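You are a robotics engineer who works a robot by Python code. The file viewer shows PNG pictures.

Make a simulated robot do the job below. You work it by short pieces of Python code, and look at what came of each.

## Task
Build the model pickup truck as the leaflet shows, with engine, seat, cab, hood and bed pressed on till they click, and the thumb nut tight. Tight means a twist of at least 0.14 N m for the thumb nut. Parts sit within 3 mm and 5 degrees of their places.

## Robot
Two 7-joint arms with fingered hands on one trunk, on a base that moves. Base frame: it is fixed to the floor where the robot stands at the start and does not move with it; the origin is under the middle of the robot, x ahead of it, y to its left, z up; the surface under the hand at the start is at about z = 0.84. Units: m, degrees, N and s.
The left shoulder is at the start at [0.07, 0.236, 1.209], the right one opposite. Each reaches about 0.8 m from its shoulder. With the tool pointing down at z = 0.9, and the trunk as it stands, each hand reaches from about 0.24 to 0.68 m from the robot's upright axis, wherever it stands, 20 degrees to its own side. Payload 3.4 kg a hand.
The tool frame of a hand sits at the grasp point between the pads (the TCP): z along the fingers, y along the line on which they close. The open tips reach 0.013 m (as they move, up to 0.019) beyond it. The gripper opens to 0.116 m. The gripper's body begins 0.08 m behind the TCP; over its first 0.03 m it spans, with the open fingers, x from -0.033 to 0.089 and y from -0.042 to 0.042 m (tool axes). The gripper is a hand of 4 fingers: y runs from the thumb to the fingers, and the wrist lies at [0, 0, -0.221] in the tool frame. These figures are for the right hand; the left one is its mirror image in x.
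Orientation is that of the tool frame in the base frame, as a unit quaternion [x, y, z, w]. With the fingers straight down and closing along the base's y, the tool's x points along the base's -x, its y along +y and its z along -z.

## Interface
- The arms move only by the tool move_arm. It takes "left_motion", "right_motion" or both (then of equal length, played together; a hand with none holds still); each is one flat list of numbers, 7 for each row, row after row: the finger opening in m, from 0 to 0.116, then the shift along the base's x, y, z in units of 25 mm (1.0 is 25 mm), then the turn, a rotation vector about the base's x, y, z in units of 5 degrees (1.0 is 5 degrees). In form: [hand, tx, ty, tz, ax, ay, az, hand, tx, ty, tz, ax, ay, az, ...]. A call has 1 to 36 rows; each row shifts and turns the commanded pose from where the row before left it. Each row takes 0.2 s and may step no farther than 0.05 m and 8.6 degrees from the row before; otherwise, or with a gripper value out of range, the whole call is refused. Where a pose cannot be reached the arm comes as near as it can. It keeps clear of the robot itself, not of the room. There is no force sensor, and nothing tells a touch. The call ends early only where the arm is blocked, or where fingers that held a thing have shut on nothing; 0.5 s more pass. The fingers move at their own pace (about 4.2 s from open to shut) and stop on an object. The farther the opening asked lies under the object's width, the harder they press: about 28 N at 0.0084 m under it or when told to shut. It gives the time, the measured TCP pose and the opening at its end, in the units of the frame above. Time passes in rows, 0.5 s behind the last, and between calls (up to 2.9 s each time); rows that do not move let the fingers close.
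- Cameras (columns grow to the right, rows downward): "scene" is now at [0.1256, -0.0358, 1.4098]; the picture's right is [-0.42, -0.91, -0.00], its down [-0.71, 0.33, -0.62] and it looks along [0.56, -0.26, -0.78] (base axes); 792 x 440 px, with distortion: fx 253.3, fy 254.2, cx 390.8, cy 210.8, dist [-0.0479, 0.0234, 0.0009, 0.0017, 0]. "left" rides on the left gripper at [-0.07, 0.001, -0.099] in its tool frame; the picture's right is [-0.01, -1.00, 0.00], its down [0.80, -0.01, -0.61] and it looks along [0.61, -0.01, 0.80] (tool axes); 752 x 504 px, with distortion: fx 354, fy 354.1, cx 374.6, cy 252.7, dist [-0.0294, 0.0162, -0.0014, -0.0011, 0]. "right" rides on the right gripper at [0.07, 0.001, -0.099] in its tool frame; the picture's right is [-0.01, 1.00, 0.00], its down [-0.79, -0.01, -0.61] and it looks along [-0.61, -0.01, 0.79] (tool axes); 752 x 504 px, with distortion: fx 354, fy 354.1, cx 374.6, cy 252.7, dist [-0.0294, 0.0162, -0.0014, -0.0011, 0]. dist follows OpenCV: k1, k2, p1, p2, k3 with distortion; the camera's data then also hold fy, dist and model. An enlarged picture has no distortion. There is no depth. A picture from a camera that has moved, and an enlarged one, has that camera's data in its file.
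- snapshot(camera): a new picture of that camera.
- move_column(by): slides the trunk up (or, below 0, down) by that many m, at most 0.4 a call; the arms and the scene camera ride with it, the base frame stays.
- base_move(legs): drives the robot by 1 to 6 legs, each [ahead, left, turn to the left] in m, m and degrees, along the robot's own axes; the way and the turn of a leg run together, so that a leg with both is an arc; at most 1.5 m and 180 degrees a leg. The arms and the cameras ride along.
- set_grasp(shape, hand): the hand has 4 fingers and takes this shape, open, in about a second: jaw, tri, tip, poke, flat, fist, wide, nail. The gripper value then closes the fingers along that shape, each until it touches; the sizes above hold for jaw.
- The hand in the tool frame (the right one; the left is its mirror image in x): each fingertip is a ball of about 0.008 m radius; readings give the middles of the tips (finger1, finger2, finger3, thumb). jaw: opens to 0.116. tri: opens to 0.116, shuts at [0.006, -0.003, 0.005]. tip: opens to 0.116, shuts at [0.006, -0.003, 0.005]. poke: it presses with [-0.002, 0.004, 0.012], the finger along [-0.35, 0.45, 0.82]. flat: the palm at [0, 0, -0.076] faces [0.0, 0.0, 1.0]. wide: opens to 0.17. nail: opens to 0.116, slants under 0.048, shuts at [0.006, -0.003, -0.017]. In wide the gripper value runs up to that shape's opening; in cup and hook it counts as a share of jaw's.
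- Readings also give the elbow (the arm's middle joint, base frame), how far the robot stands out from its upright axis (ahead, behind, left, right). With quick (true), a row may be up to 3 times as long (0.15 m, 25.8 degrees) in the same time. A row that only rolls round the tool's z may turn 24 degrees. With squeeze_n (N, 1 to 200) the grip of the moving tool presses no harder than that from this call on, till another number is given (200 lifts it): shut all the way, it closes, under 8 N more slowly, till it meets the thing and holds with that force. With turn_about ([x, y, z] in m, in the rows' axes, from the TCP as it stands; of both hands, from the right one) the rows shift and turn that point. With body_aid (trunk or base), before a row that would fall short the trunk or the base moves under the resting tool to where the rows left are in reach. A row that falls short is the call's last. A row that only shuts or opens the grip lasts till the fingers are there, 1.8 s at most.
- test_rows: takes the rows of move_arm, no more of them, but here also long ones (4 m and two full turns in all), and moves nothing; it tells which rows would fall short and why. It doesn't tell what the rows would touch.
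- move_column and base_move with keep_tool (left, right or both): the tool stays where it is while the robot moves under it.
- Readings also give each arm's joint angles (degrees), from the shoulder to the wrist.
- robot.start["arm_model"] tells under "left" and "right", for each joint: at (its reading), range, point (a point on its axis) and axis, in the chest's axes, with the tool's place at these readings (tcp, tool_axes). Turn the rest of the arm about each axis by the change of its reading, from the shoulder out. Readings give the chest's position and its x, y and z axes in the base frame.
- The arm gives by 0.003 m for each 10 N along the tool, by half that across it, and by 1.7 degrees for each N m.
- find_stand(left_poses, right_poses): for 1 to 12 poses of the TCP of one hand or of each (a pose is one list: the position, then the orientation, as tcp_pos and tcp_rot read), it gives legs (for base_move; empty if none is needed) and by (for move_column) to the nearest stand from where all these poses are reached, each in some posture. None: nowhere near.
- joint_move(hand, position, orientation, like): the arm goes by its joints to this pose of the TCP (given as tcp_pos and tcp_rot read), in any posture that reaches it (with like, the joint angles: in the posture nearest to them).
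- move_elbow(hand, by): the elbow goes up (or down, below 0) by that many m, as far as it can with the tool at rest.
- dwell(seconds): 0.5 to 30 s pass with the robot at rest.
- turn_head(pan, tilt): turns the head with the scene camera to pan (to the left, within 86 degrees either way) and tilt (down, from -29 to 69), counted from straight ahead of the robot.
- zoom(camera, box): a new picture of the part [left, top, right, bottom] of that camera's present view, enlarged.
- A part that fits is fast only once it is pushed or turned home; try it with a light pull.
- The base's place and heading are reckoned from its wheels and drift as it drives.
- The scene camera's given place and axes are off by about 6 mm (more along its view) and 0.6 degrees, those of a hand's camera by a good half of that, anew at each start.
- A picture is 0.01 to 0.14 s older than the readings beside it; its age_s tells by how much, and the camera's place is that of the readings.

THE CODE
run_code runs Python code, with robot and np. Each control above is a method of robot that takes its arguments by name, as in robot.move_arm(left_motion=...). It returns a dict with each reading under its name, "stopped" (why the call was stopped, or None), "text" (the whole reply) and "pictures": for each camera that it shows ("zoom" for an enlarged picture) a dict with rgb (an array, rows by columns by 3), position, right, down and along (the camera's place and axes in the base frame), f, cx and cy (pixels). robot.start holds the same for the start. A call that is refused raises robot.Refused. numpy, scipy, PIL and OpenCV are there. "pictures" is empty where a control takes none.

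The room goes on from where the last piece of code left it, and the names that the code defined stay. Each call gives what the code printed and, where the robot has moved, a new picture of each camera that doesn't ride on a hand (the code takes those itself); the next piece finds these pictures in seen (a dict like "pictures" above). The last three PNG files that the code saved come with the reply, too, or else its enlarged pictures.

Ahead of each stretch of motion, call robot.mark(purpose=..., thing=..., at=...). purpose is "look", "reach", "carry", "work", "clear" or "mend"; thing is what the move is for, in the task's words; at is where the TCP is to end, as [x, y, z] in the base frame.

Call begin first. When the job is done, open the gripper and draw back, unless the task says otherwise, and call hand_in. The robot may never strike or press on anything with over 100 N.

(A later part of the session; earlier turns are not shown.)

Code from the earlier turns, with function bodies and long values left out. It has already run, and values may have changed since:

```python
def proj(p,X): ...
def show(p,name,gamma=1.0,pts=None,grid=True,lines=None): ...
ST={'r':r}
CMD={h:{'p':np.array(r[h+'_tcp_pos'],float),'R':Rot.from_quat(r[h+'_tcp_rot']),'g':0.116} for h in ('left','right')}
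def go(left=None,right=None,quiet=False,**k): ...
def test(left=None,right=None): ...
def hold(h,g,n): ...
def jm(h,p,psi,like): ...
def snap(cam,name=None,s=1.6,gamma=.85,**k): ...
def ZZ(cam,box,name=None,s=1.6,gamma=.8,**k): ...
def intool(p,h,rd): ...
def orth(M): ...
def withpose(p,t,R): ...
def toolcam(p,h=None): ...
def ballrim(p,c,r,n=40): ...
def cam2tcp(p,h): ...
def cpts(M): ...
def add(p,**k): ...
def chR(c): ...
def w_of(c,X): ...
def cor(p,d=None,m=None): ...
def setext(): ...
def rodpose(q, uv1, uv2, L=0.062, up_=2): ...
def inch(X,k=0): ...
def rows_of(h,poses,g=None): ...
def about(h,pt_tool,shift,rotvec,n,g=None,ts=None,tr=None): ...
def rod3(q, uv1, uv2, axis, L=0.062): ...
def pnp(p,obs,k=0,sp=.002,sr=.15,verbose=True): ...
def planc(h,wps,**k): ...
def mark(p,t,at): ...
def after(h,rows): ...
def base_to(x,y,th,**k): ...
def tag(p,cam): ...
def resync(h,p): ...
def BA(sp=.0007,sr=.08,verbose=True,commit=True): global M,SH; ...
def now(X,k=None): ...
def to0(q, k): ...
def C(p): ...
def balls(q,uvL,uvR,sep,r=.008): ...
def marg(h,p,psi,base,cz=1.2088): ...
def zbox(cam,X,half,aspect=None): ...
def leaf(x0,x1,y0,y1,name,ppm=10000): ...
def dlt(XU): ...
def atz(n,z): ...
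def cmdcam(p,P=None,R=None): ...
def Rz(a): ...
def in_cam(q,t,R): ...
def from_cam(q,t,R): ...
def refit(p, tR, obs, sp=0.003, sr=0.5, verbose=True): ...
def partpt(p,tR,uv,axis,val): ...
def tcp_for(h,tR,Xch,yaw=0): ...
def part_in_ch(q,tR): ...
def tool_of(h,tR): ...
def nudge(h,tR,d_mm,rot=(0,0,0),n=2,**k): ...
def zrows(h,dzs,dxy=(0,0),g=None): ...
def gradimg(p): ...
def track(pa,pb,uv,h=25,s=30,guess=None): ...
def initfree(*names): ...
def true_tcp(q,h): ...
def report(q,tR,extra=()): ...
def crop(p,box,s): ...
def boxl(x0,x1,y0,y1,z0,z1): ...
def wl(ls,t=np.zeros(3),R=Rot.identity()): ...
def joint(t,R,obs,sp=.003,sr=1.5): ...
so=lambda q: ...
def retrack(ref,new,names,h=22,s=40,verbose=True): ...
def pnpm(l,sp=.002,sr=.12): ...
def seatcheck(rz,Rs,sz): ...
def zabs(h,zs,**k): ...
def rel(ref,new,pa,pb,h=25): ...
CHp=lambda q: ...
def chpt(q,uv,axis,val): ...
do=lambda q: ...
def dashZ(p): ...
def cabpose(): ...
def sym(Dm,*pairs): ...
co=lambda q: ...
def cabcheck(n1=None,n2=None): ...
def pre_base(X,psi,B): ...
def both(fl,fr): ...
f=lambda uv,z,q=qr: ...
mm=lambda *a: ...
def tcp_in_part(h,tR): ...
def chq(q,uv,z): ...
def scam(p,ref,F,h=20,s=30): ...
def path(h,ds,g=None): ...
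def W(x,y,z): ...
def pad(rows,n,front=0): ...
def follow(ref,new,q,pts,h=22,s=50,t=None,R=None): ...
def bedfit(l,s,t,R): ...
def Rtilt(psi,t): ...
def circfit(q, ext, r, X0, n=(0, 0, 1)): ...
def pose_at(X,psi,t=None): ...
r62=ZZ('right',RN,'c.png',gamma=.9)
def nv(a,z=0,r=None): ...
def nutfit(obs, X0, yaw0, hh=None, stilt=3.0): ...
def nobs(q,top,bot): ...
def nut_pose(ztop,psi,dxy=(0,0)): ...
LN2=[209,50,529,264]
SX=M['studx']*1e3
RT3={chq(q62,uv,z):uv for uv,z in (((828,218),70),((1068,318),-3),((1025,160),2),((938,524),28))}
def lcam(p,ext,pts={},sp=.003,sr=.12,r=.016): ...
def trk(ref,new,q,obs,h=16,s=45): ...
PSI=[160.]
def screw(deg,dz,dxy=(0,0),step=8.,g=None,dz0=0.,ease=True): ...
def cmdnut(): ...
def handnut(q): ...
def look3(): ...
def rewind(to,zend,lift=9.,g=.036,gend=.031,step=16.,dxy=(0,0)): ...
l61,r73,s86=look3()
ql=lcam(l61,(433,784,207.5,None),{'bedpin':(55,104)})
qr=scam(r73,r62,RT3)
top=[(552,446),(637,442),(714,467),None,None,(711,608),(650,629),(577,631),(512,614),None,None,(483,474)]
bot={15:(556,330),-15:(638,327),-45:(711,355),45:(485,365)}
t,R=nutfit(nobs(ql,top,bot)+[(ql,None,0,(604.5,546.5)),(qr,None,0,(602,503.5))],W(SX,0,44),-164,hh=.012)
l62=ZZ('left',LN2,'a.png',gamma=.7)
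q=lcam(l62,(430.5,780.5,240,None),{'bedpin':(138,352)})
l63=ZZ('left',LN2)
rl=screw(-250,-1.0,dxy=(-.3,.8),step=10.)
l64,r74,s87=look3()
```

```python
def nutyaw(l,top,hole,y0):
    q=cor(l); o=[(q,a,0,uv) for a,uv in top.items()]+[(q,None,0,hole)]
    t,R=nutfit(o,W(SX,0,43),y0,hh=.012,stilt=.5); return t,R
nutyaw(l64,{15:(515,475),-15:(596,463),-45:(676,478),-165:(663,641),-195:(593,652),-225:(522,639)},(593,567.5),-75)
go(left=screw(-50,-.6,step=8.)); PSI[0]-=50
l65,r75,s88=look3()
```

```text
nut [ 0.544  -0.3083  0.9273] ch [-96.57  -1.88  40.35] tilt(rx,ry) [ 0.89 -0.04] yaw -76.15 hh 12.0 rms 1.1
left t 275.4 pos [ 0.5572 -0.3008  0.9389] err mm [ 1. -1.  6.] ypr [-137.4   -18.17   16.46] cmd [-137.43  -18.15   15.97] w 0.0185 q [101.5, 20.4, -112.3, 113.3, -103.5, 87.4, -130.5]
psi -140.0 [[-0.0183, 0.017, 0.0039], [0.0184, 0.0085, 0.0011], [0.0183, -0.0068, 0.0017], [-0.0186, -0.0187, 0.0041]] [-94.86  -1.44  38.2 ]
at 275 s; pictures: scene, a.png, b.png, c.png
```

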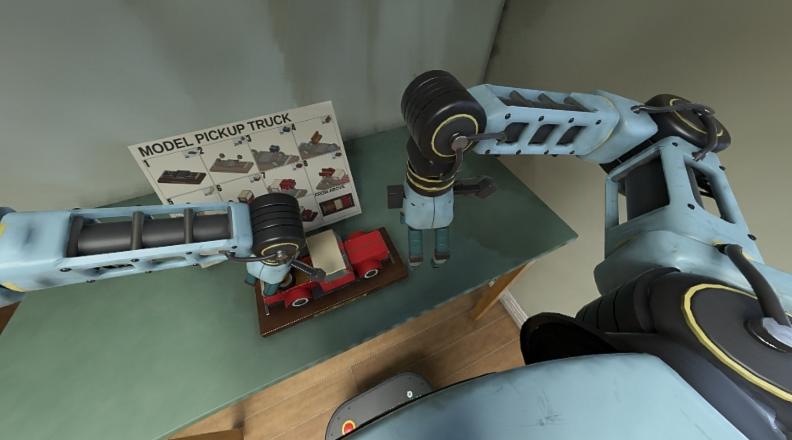

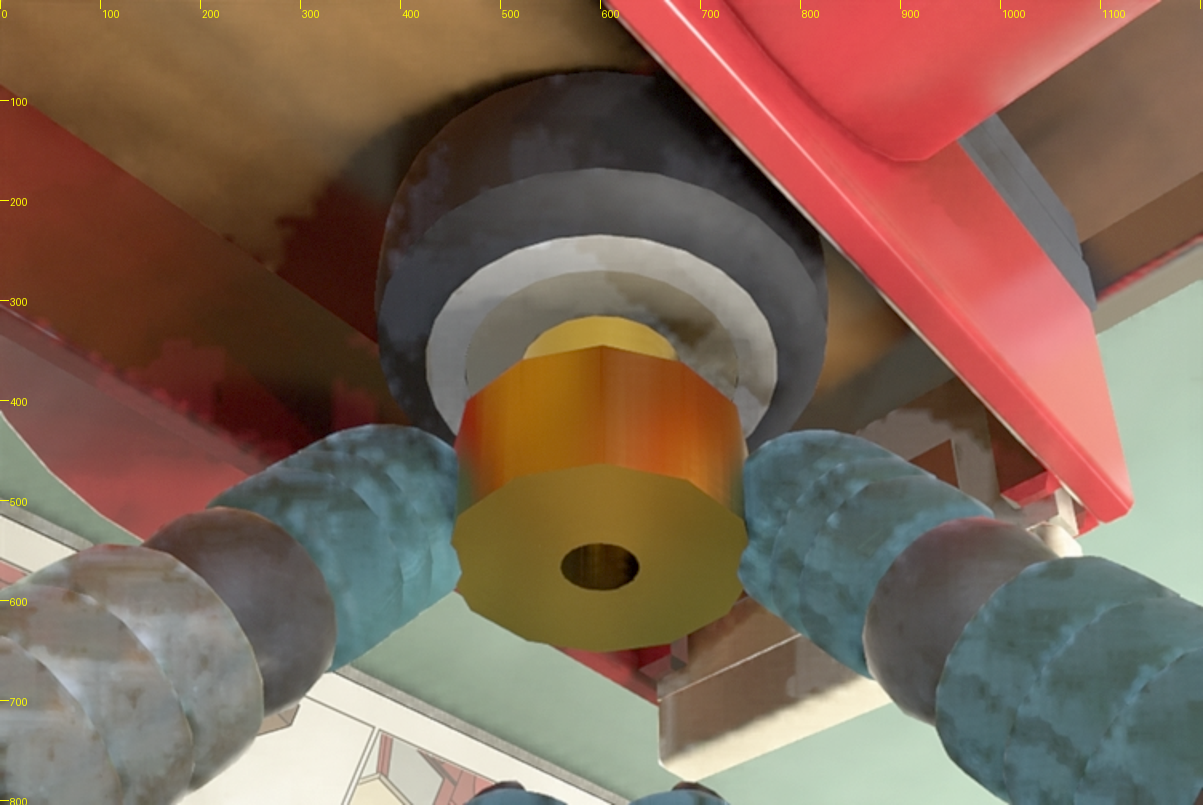

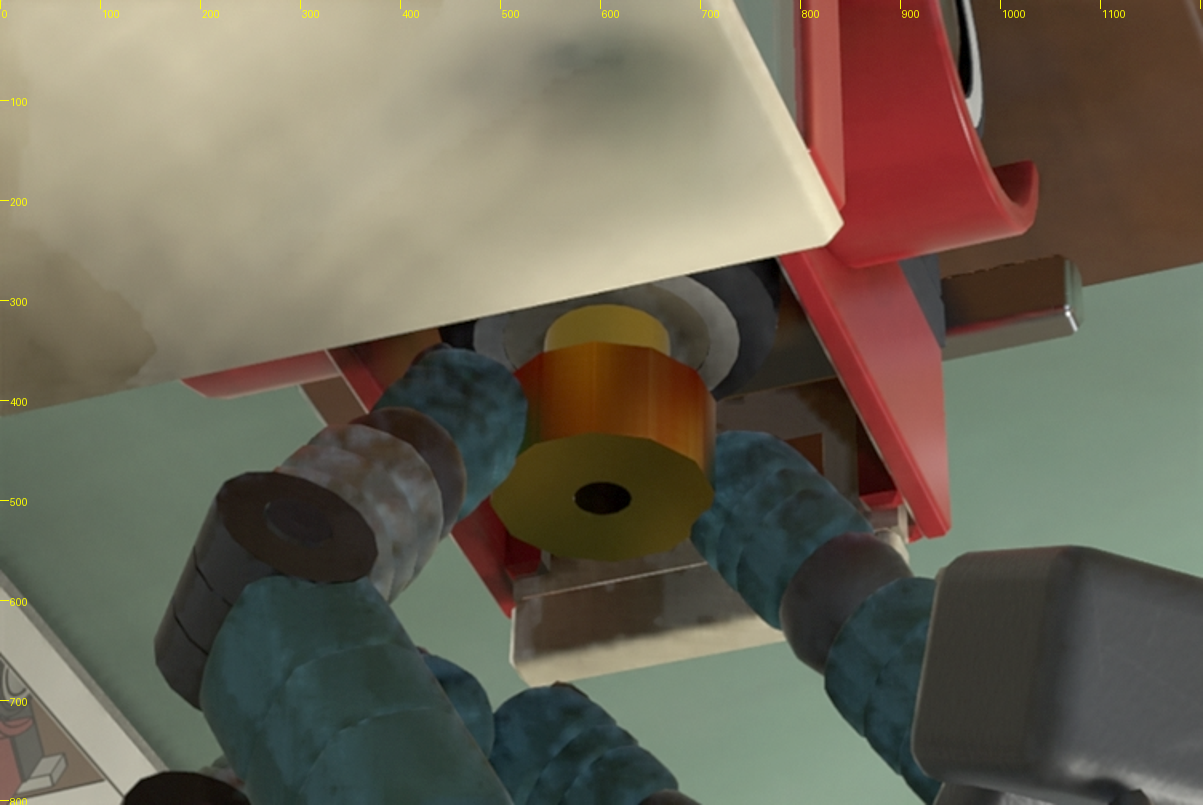

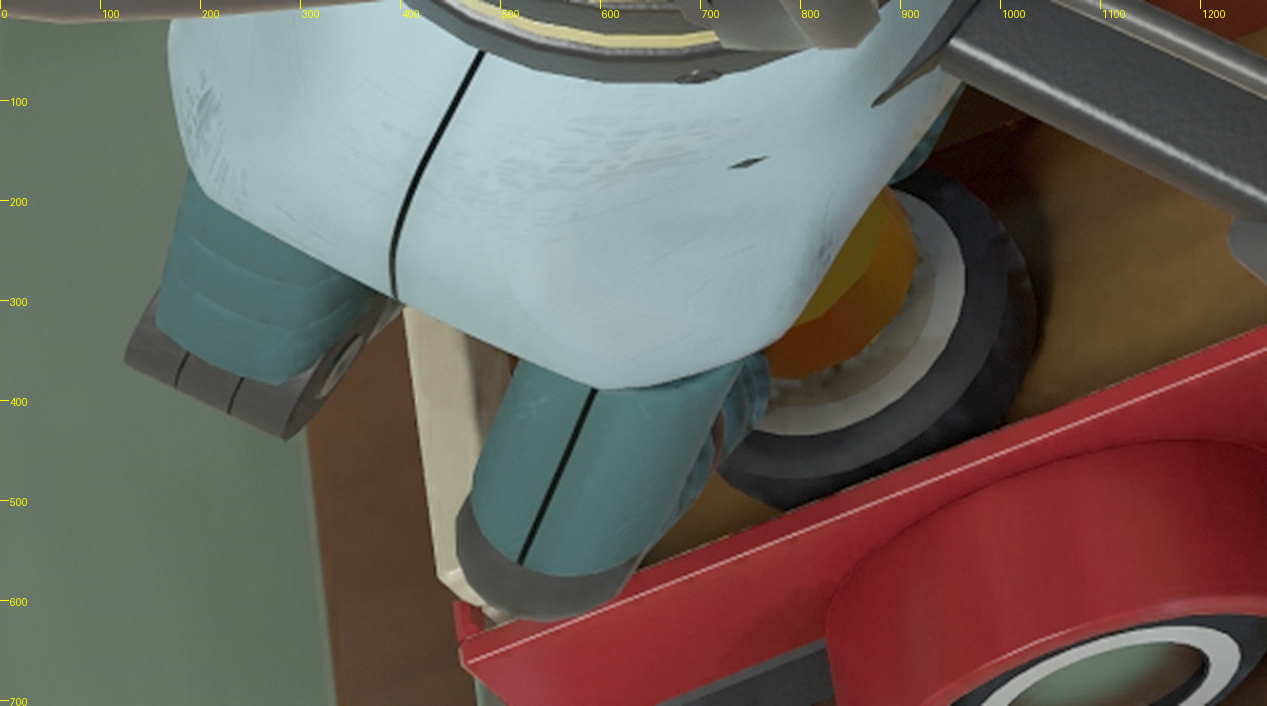

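```python
rl=screw(-40,-.4,step=8.); test(rl)
go(left=rl); PSI[0]-=40
l66,r76,s89=look3()
```

```text
every row is in reach
left fingertips at the last pose, as now bent (base frame): [[0.545, -0.328, 0.926], [0.578, -0.318, 0.945], [0.579, -0.303, 0.944], [0.545, -0.292, 0.927]]
left t 277.3 pos [ 0.5598 -0.3091  0.9385] err mm [-0.2  0.8  6. ] ypr [179.71 -24.13   0.29] cmd [-180.  -24.    0.] w 0.0169 q [105.2, 29.6, -117.1, 123.9, -114.8, 71.8, -164.2]
psi -180.0 [[-0.0183, 0.017, 0.0039], [0.0192, 0.0085, 0.0023], [0.0191, -0.0071, 0.0016], [-0.0187, -0.0179, 0.0045]] [-94.86  -1.44  37.8 ]
at 277 s; pictures: scene, a.png, b.png, c.png
```

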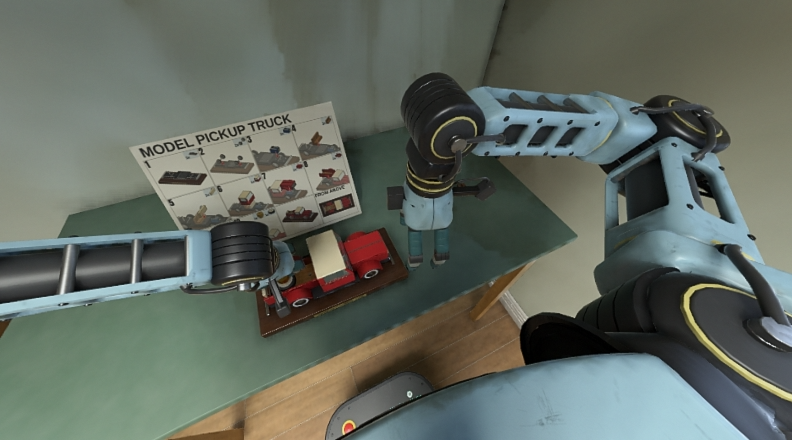

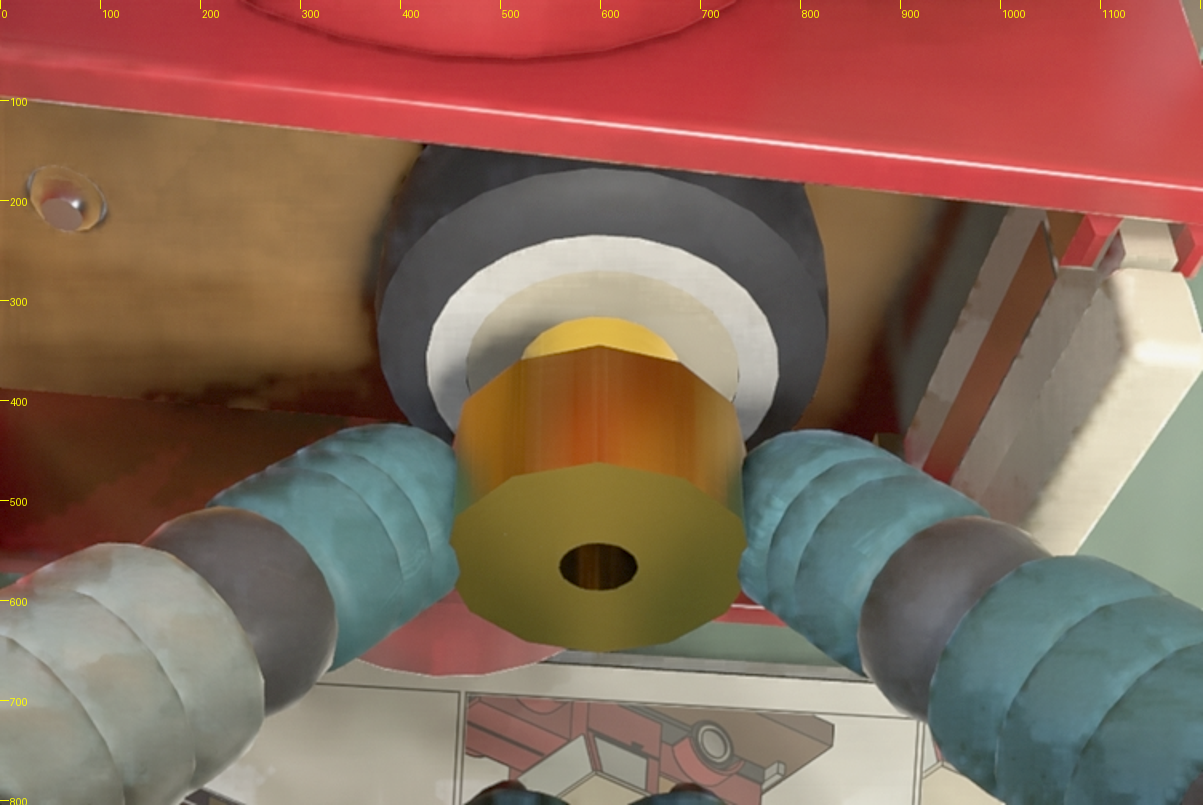

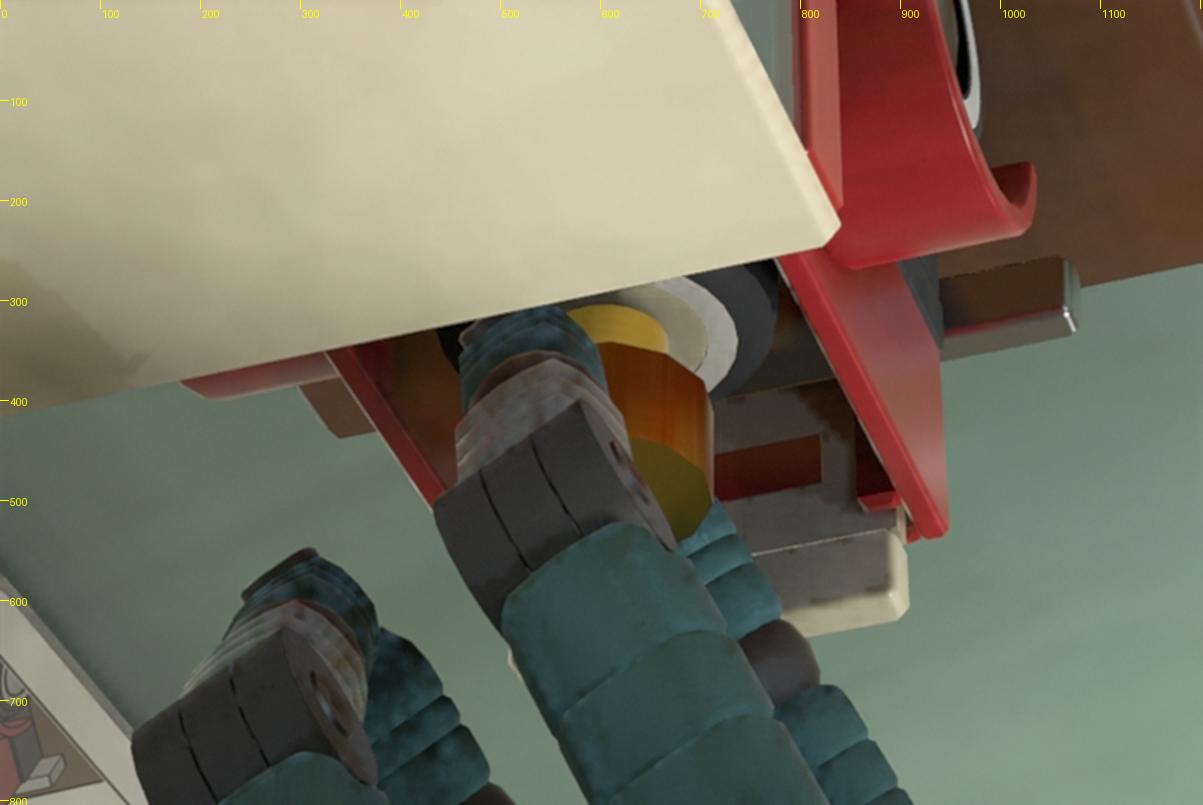

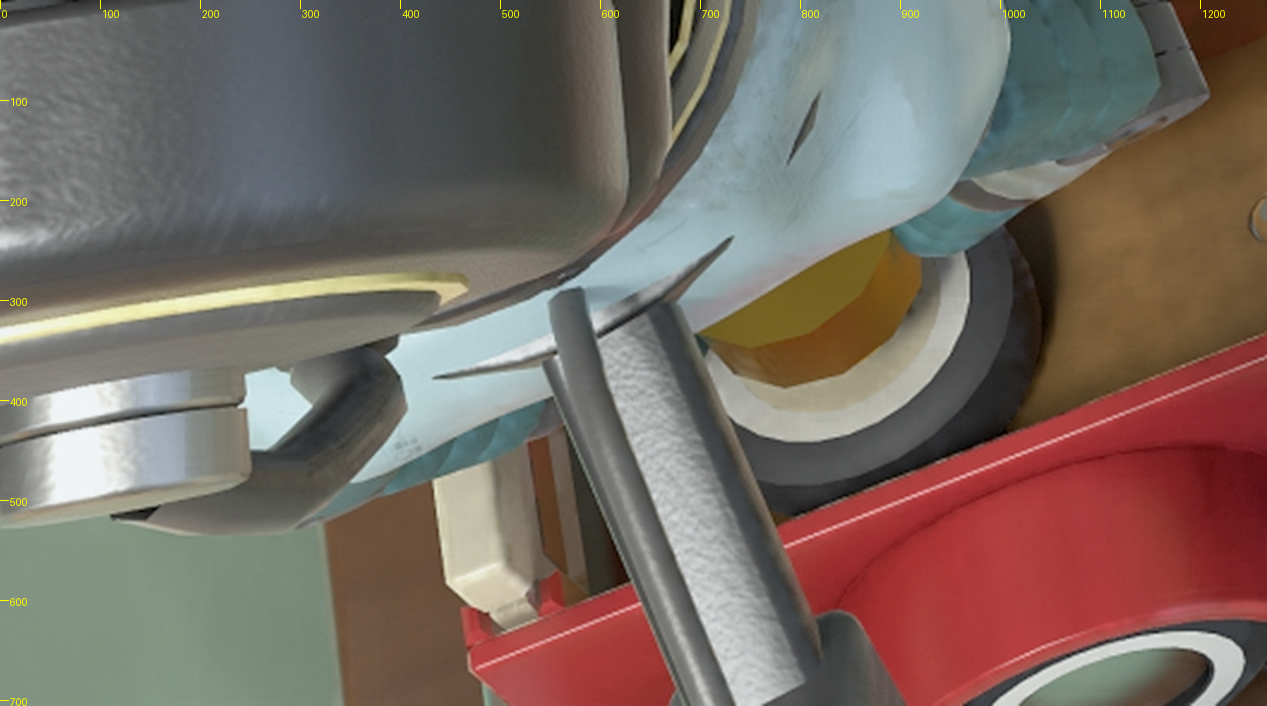

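```python
q=lcam(l66,(426.5,779,235,None),{'bedpin':(64,211)}); print('hand',handnut(q),cmdnut())
mark('work','thumb nut',nut_pose(42.6,76)[0])
go(left=hold('left',.033,1))
l67=ZZ('left',LN2); print([ (track(l66,l67,uv,25,20)[0]-uv).round(1) for uv in ((64,211),(1090,250),(598,566),(600,236))])
rl=rewind(76,37.4,lift=10,dxy=(-.2,0))
go(left=rl,quick=True); PSI[0]=76.
l68,r77,s90=look3()
```

```text
lcam [ 2.53 -0.28  0.08] [-0.23 -0.13  0.27] [ 0.3 -0.1 -2.1 -0.2  2.4]
hand [-95.14  -0.34  43.66] [-94.86  -1.44  37.8 ]
left t 278.4 pos [ 0.5599 -0.31    0.939 ] err mm [-0.1 -0.1  6.5] ypr [179.71 -24.13   0.29] cmd [-180.  -24.    0.] w 0.0333 q [105.2, 29.6, -117.1, 123.9, -114.8, 71.8, -164.2]
[array([-7.6, -1. ]), array([-5.5, -0.9]), array([-6.9,  0.1]), array([-5.8, -0.8])]
left t 282.6 pos [ 0.5408 -0.3241  0.9381] err mm [0.1 1.1 6. ] ypr [ 76.79   5.57 -23.37] cmd [ 77.17   5.65 -23.36] w 0.03 q [97.6, 44.4, -110.9, 112.3, -75.8, 53.4, 51.9]
psi 76.0 [[-0.019, 0.0246, 0.0047], [0.0187, 0.0234, 0.0056], [0.02, -0.0228, 0.006], [-0.0192, -0.0232, 0.0049]] [-95.06  -1.44  37.4 ]
at 283 s; pictures: scene, a.png, b.png, c.png
```

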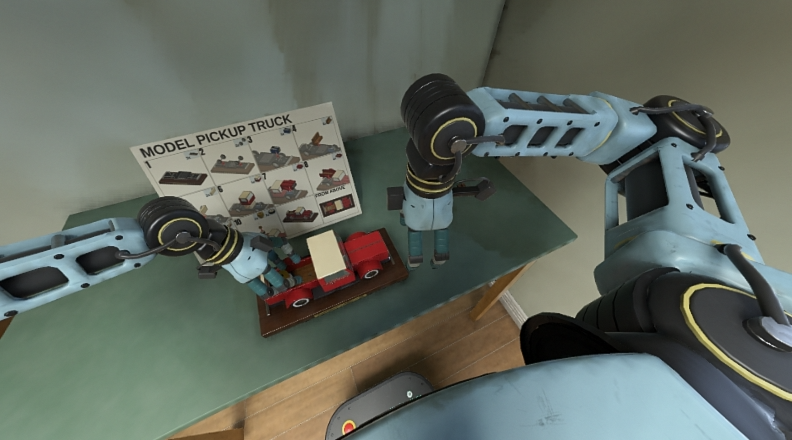

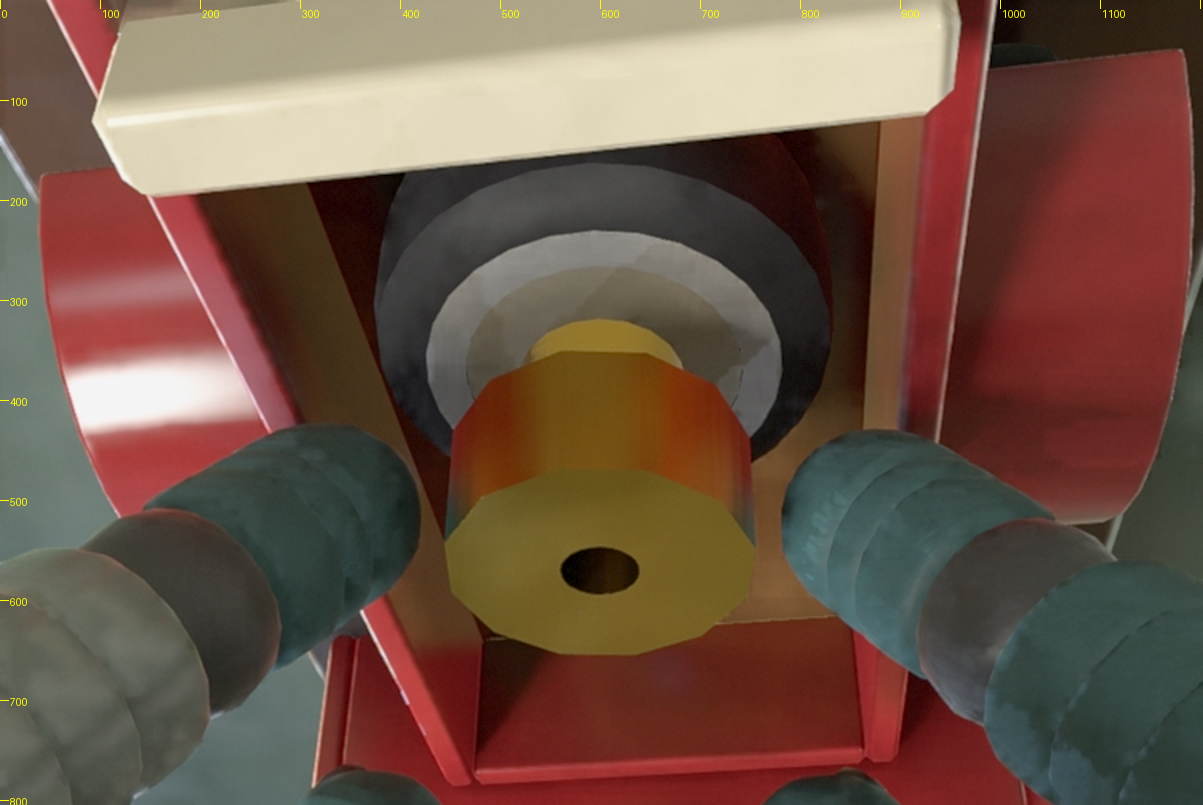

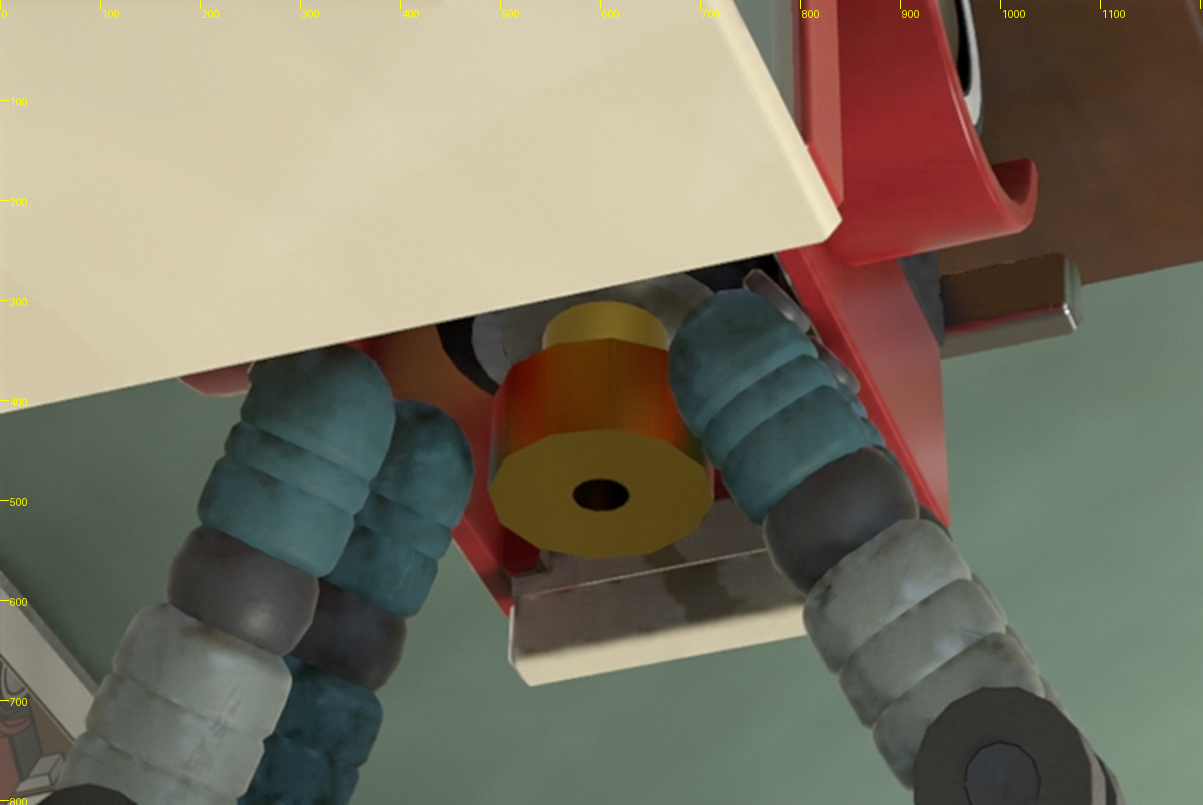

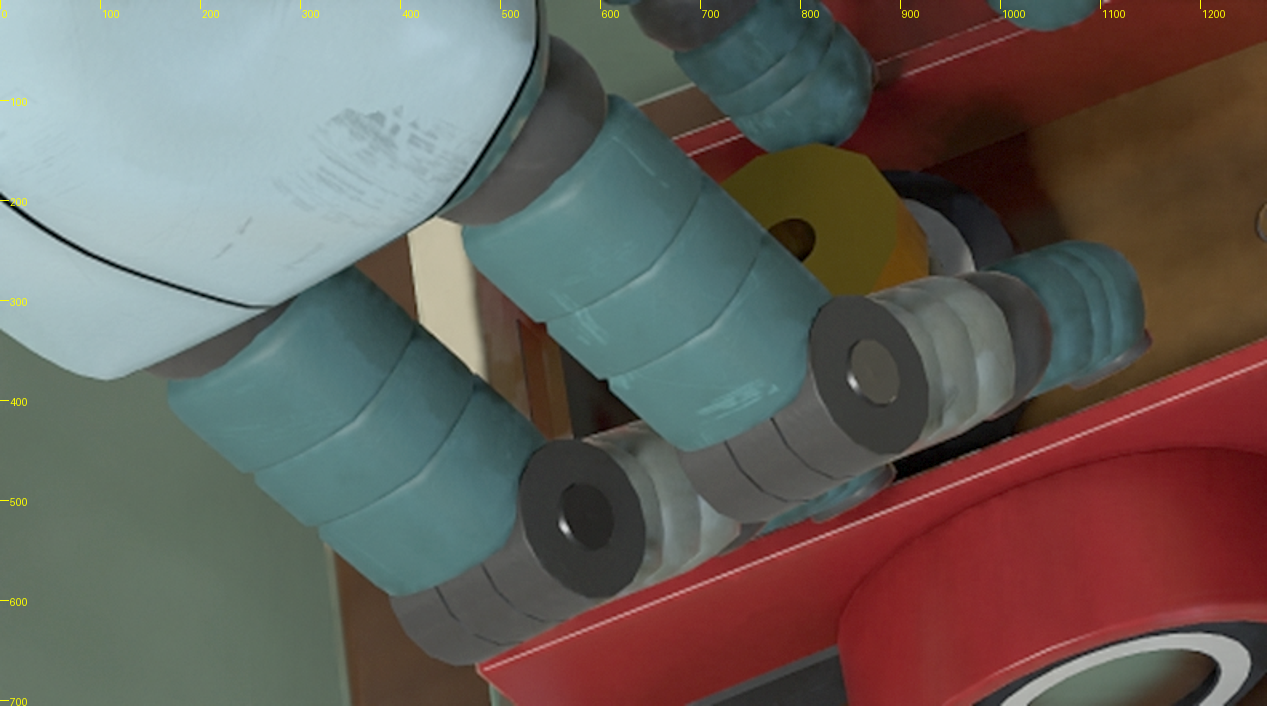

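```python
go(left=np.vstack([path('left',[(0,0,-.8)],g=.012),hold('left',.012,1)]),squeeze_n=200)
l69=ZZ('left',LN2); print(ST['r']['left_fingertips'])
rl=screw(-50,-.3,step=8.)
mark('work','thumb nut',CMD['left']['p']+rl[:,1:4].sum(0)*.025)
go(left=rl); PSI[0]-=50
l70,r78,s91=look3(); show(l69,'c.png',.7)
```

```text
left t 284.0 pos [ 0.5411 -0.3251  0.9375] err mm [0.4 0.1 6.2] ypr [ 76.82   5.73 -23.35] cmd [ 77.17   5.65 -23.36] w 0.0177 q [97.5, 44.4, -110.9, 112.3, -75.8, 53.4, 51.7]
[[-0.0196, 0.0172, 0.0049], [0.0196, 0.0053, 0.0], [0.0189, -0.0049, 0.0002], [-0.019, -0.0162, 0.0042]]
left t 286.3 pos [ 0.5304 -0.3171  0.9372] err mm [ 0.1 -0.2  6.2] ypr [ 27.66  21.79 -10.95] cmd [ 28.1   21.44 -11.04] w 0.0167 q [92.3, 33.6, -104.9, 95.9, -64.6, 76.0, -2.6]
psi 26.0 [[-0.0199, 0.0173, 0.004], [0.0188, 0.0062, 0.0005], [0.019, -0.0046, 0.0011], [-0.0188, -0.0169, 0.0045]] [-95.06  -1.44  36.3 ]
at 286 s; pictures: scene, a.png, b.png, c.png
```

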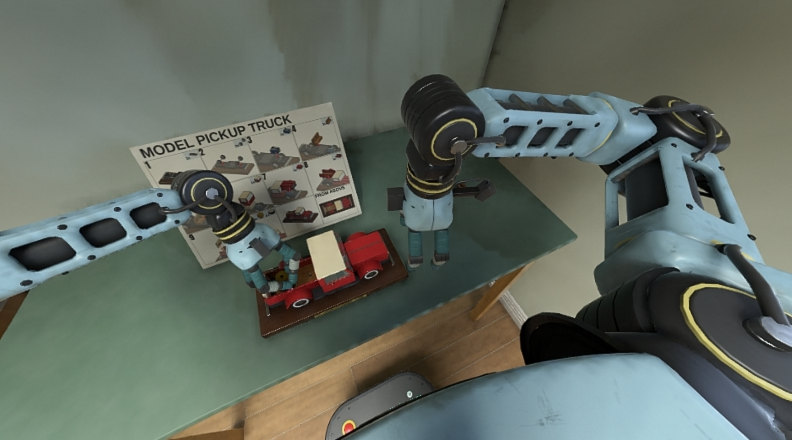

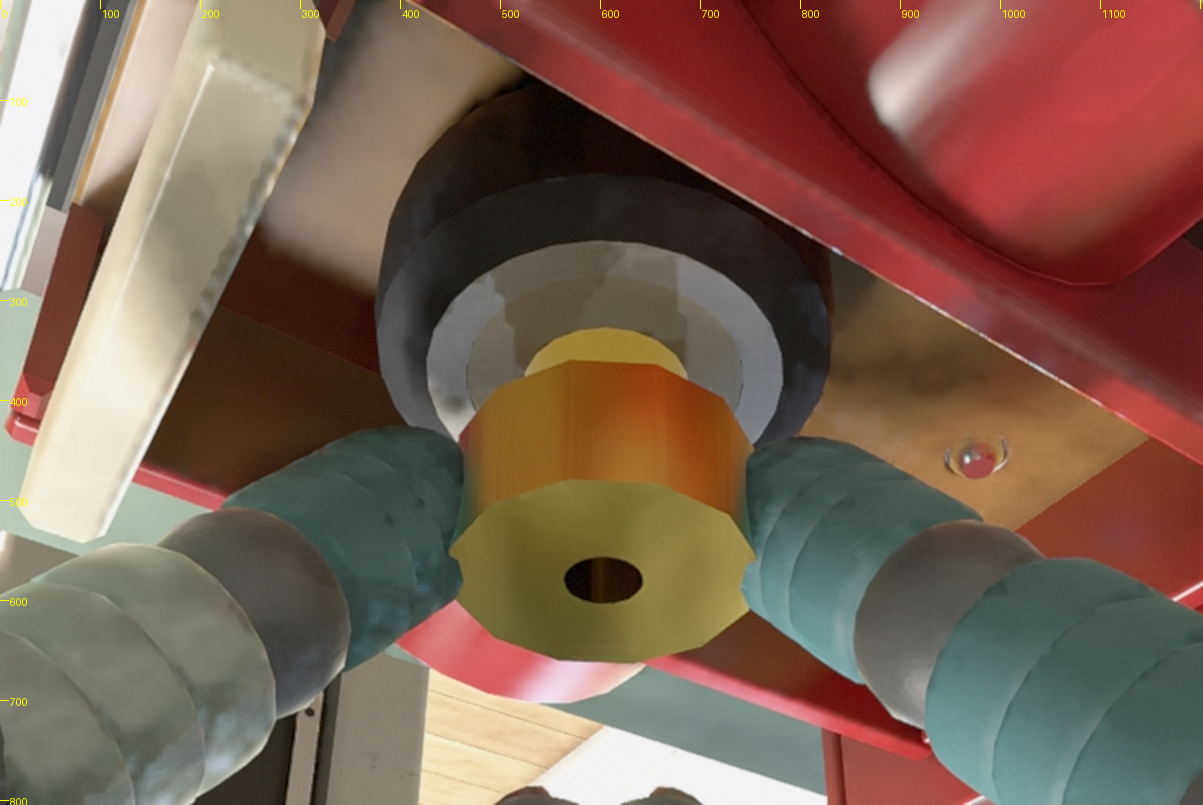

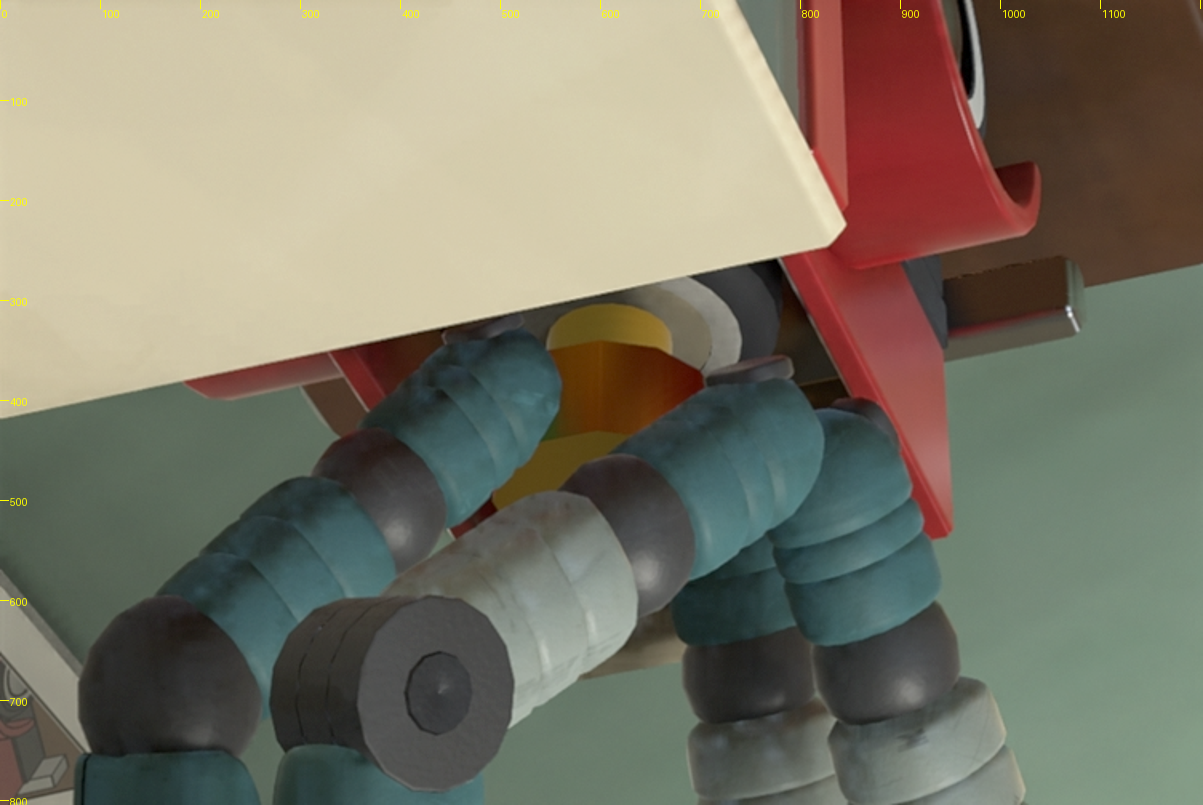

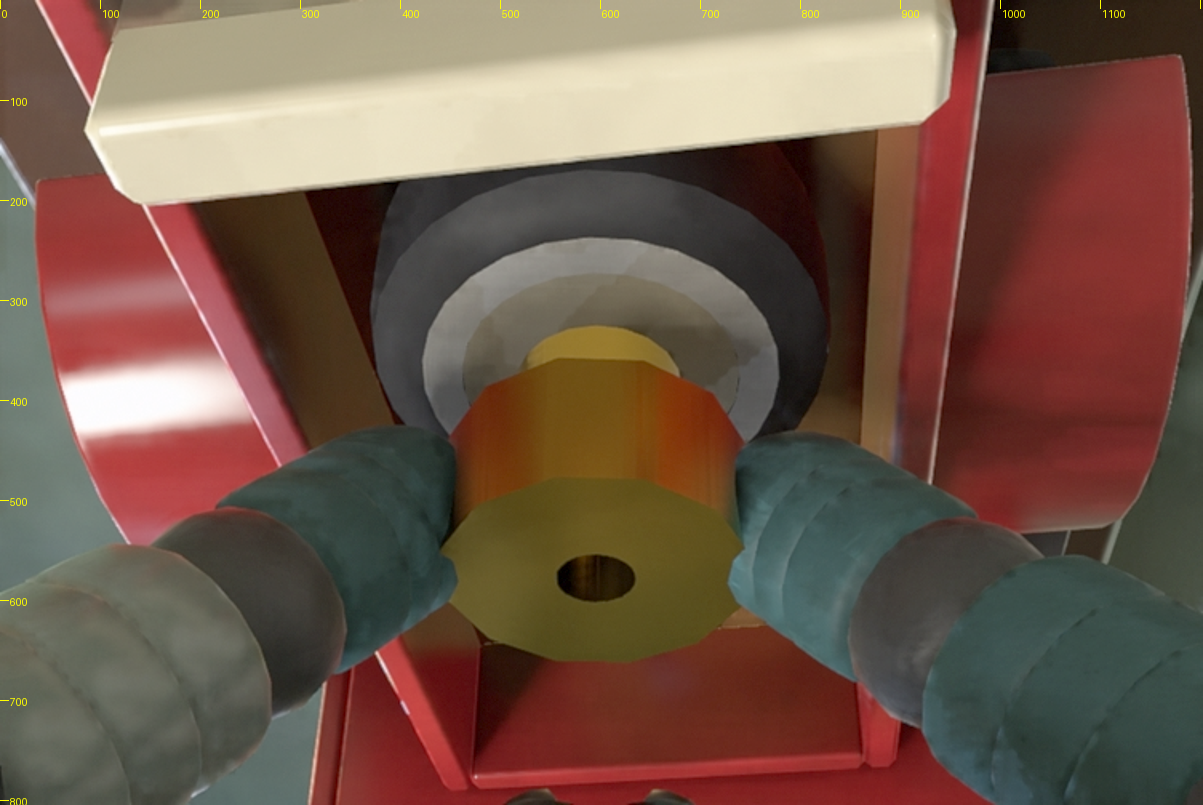

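```python
go(left=screw(-15,0,step=5.,ease=False)); PSI[0]-=15
l71,r79,s92=look3()
```

```text
left t 287.4 pos [ 0.5308 -0.3136  0.9368] err mm [ 1.9 -0.5  5.8] ypr [11.54 23.94 -4.57] cmd [12.01 23.53 -4.86] w 0.0167 q [91.7, 29.6, -104.2, 92.3, -65.1, 82.2, -15.5]
psi 11.0 [[-0.0199, 0.0173, 0.004], [0.0188, 0.0062, 0.0005], [0.019, -0.0046, 0.0011], [-0.0188, -0.0169, 0.0045]] [-95.06  -1.44  36.3 ]
at 287 s; pictures: scene, a.png, b.png, c.png
```

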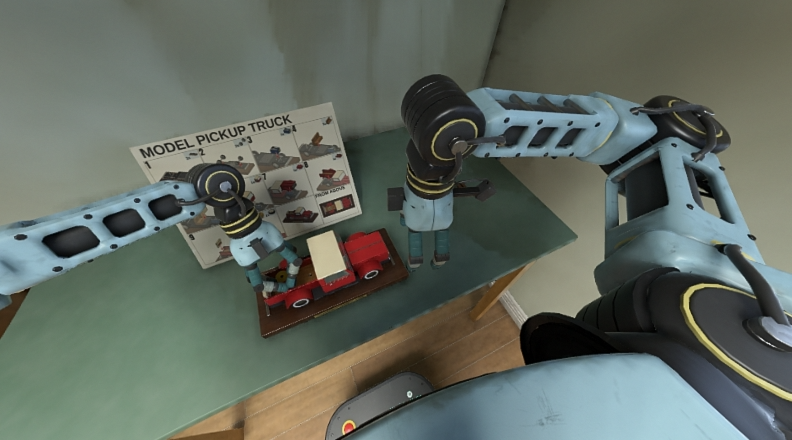

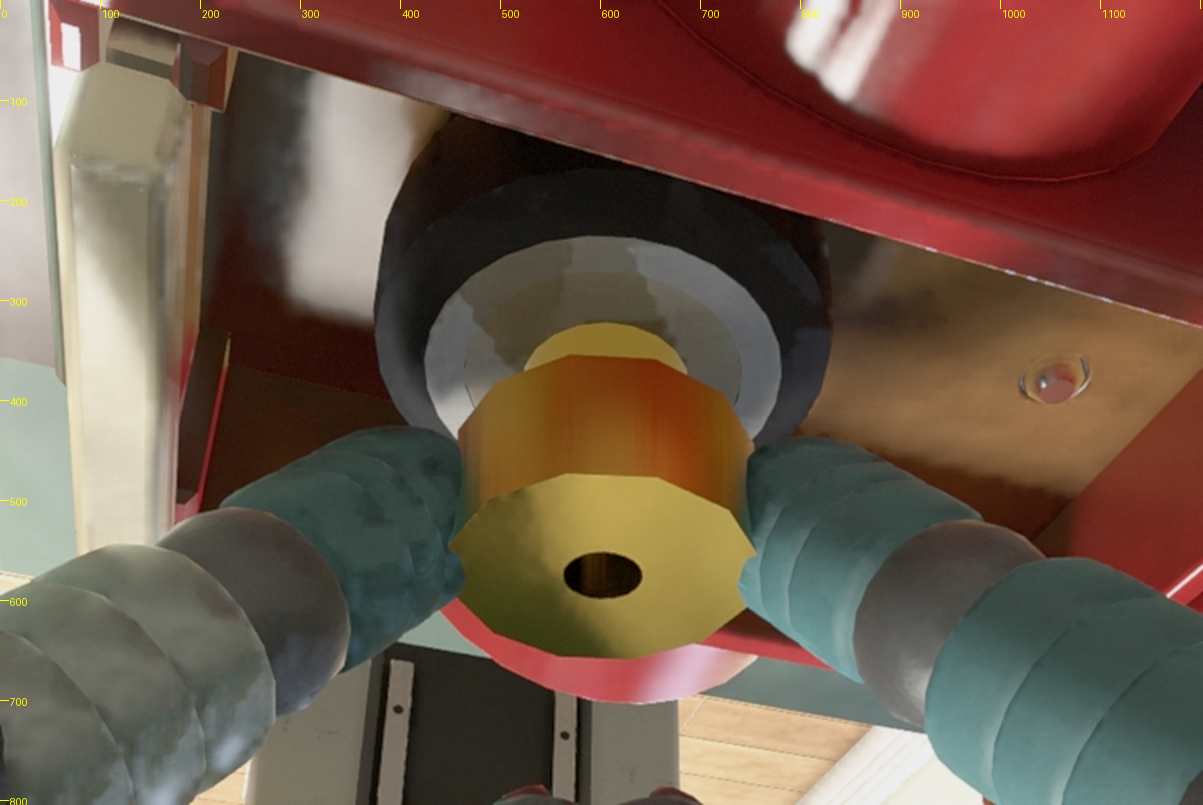

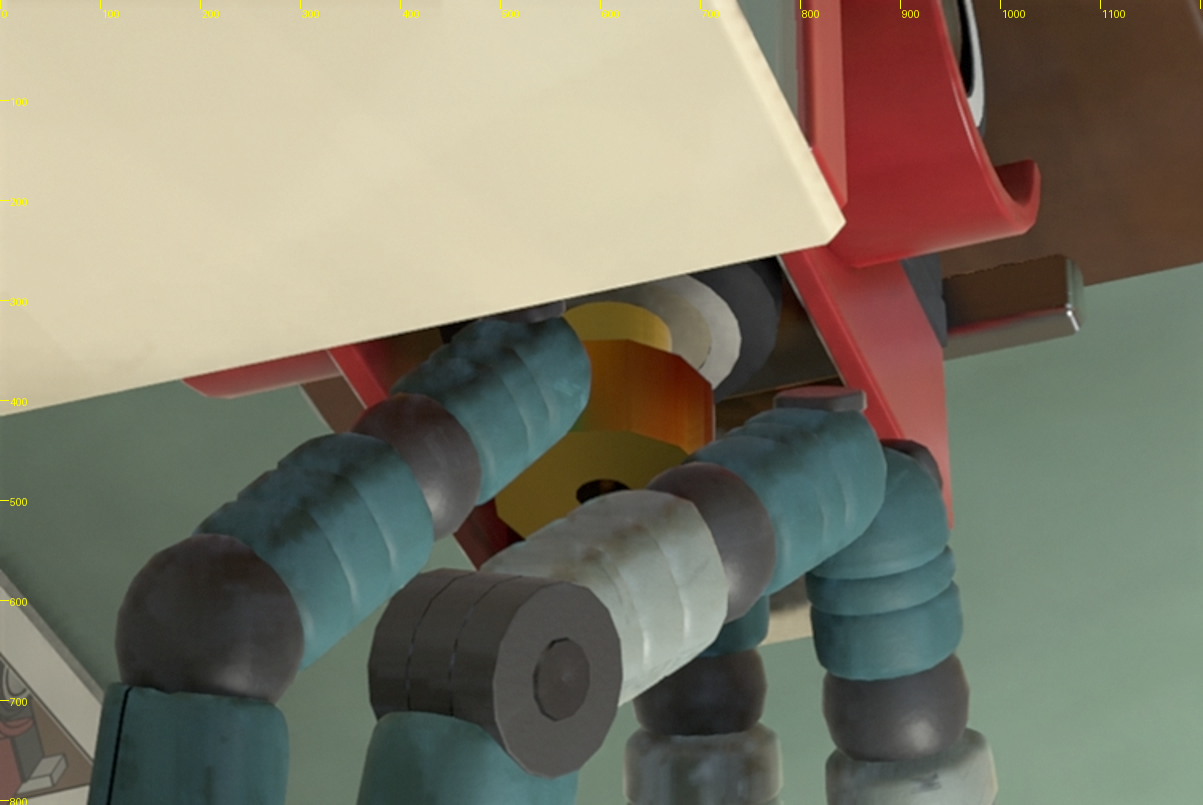

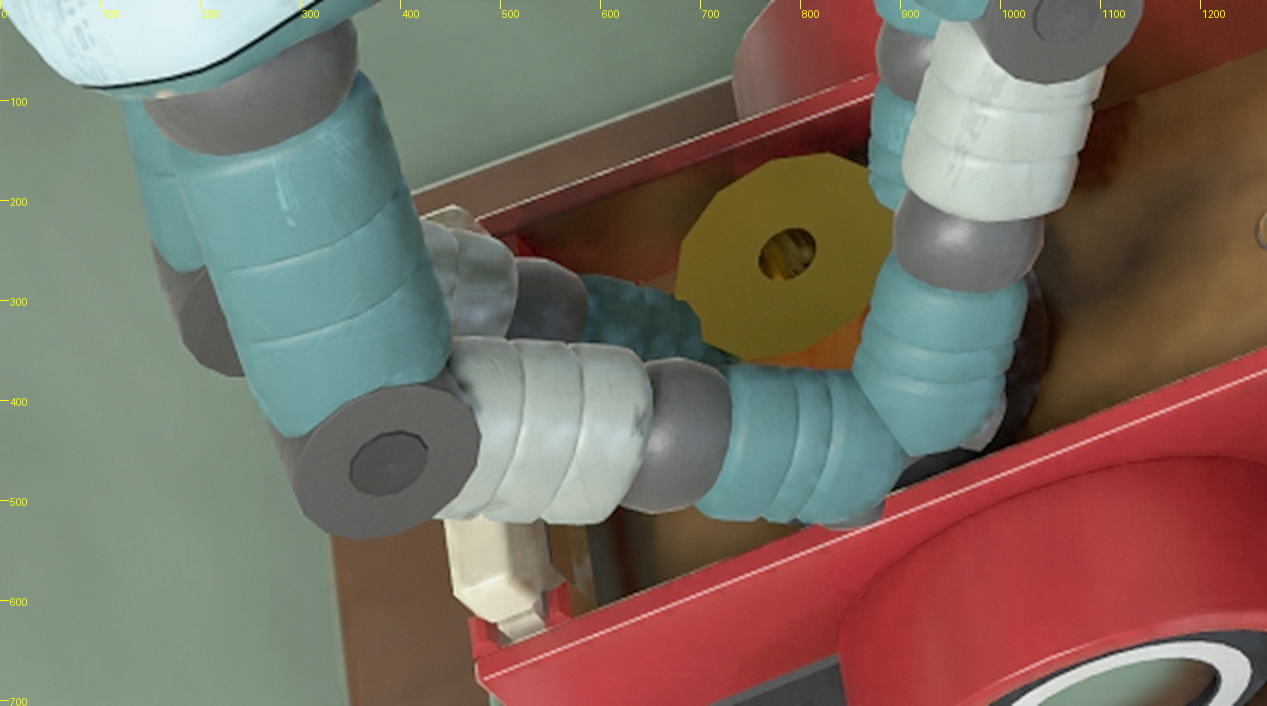

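```python
print(PSI, cmdnut())
look3()
```

```text
[11.0] [-95.06  -1.44  36.3 ]
psi 11.0 [[-0.0199, 0.0173, 0.004], [0.0188, 0.0062, 0.0005], [0.019, -0.0046, 0.0011], [-0.0188, -0.0169, 0.0045]] [-95.06  -1.44  36.3 ]
at 287 s; pictures: a.png, b.png, c.png
```

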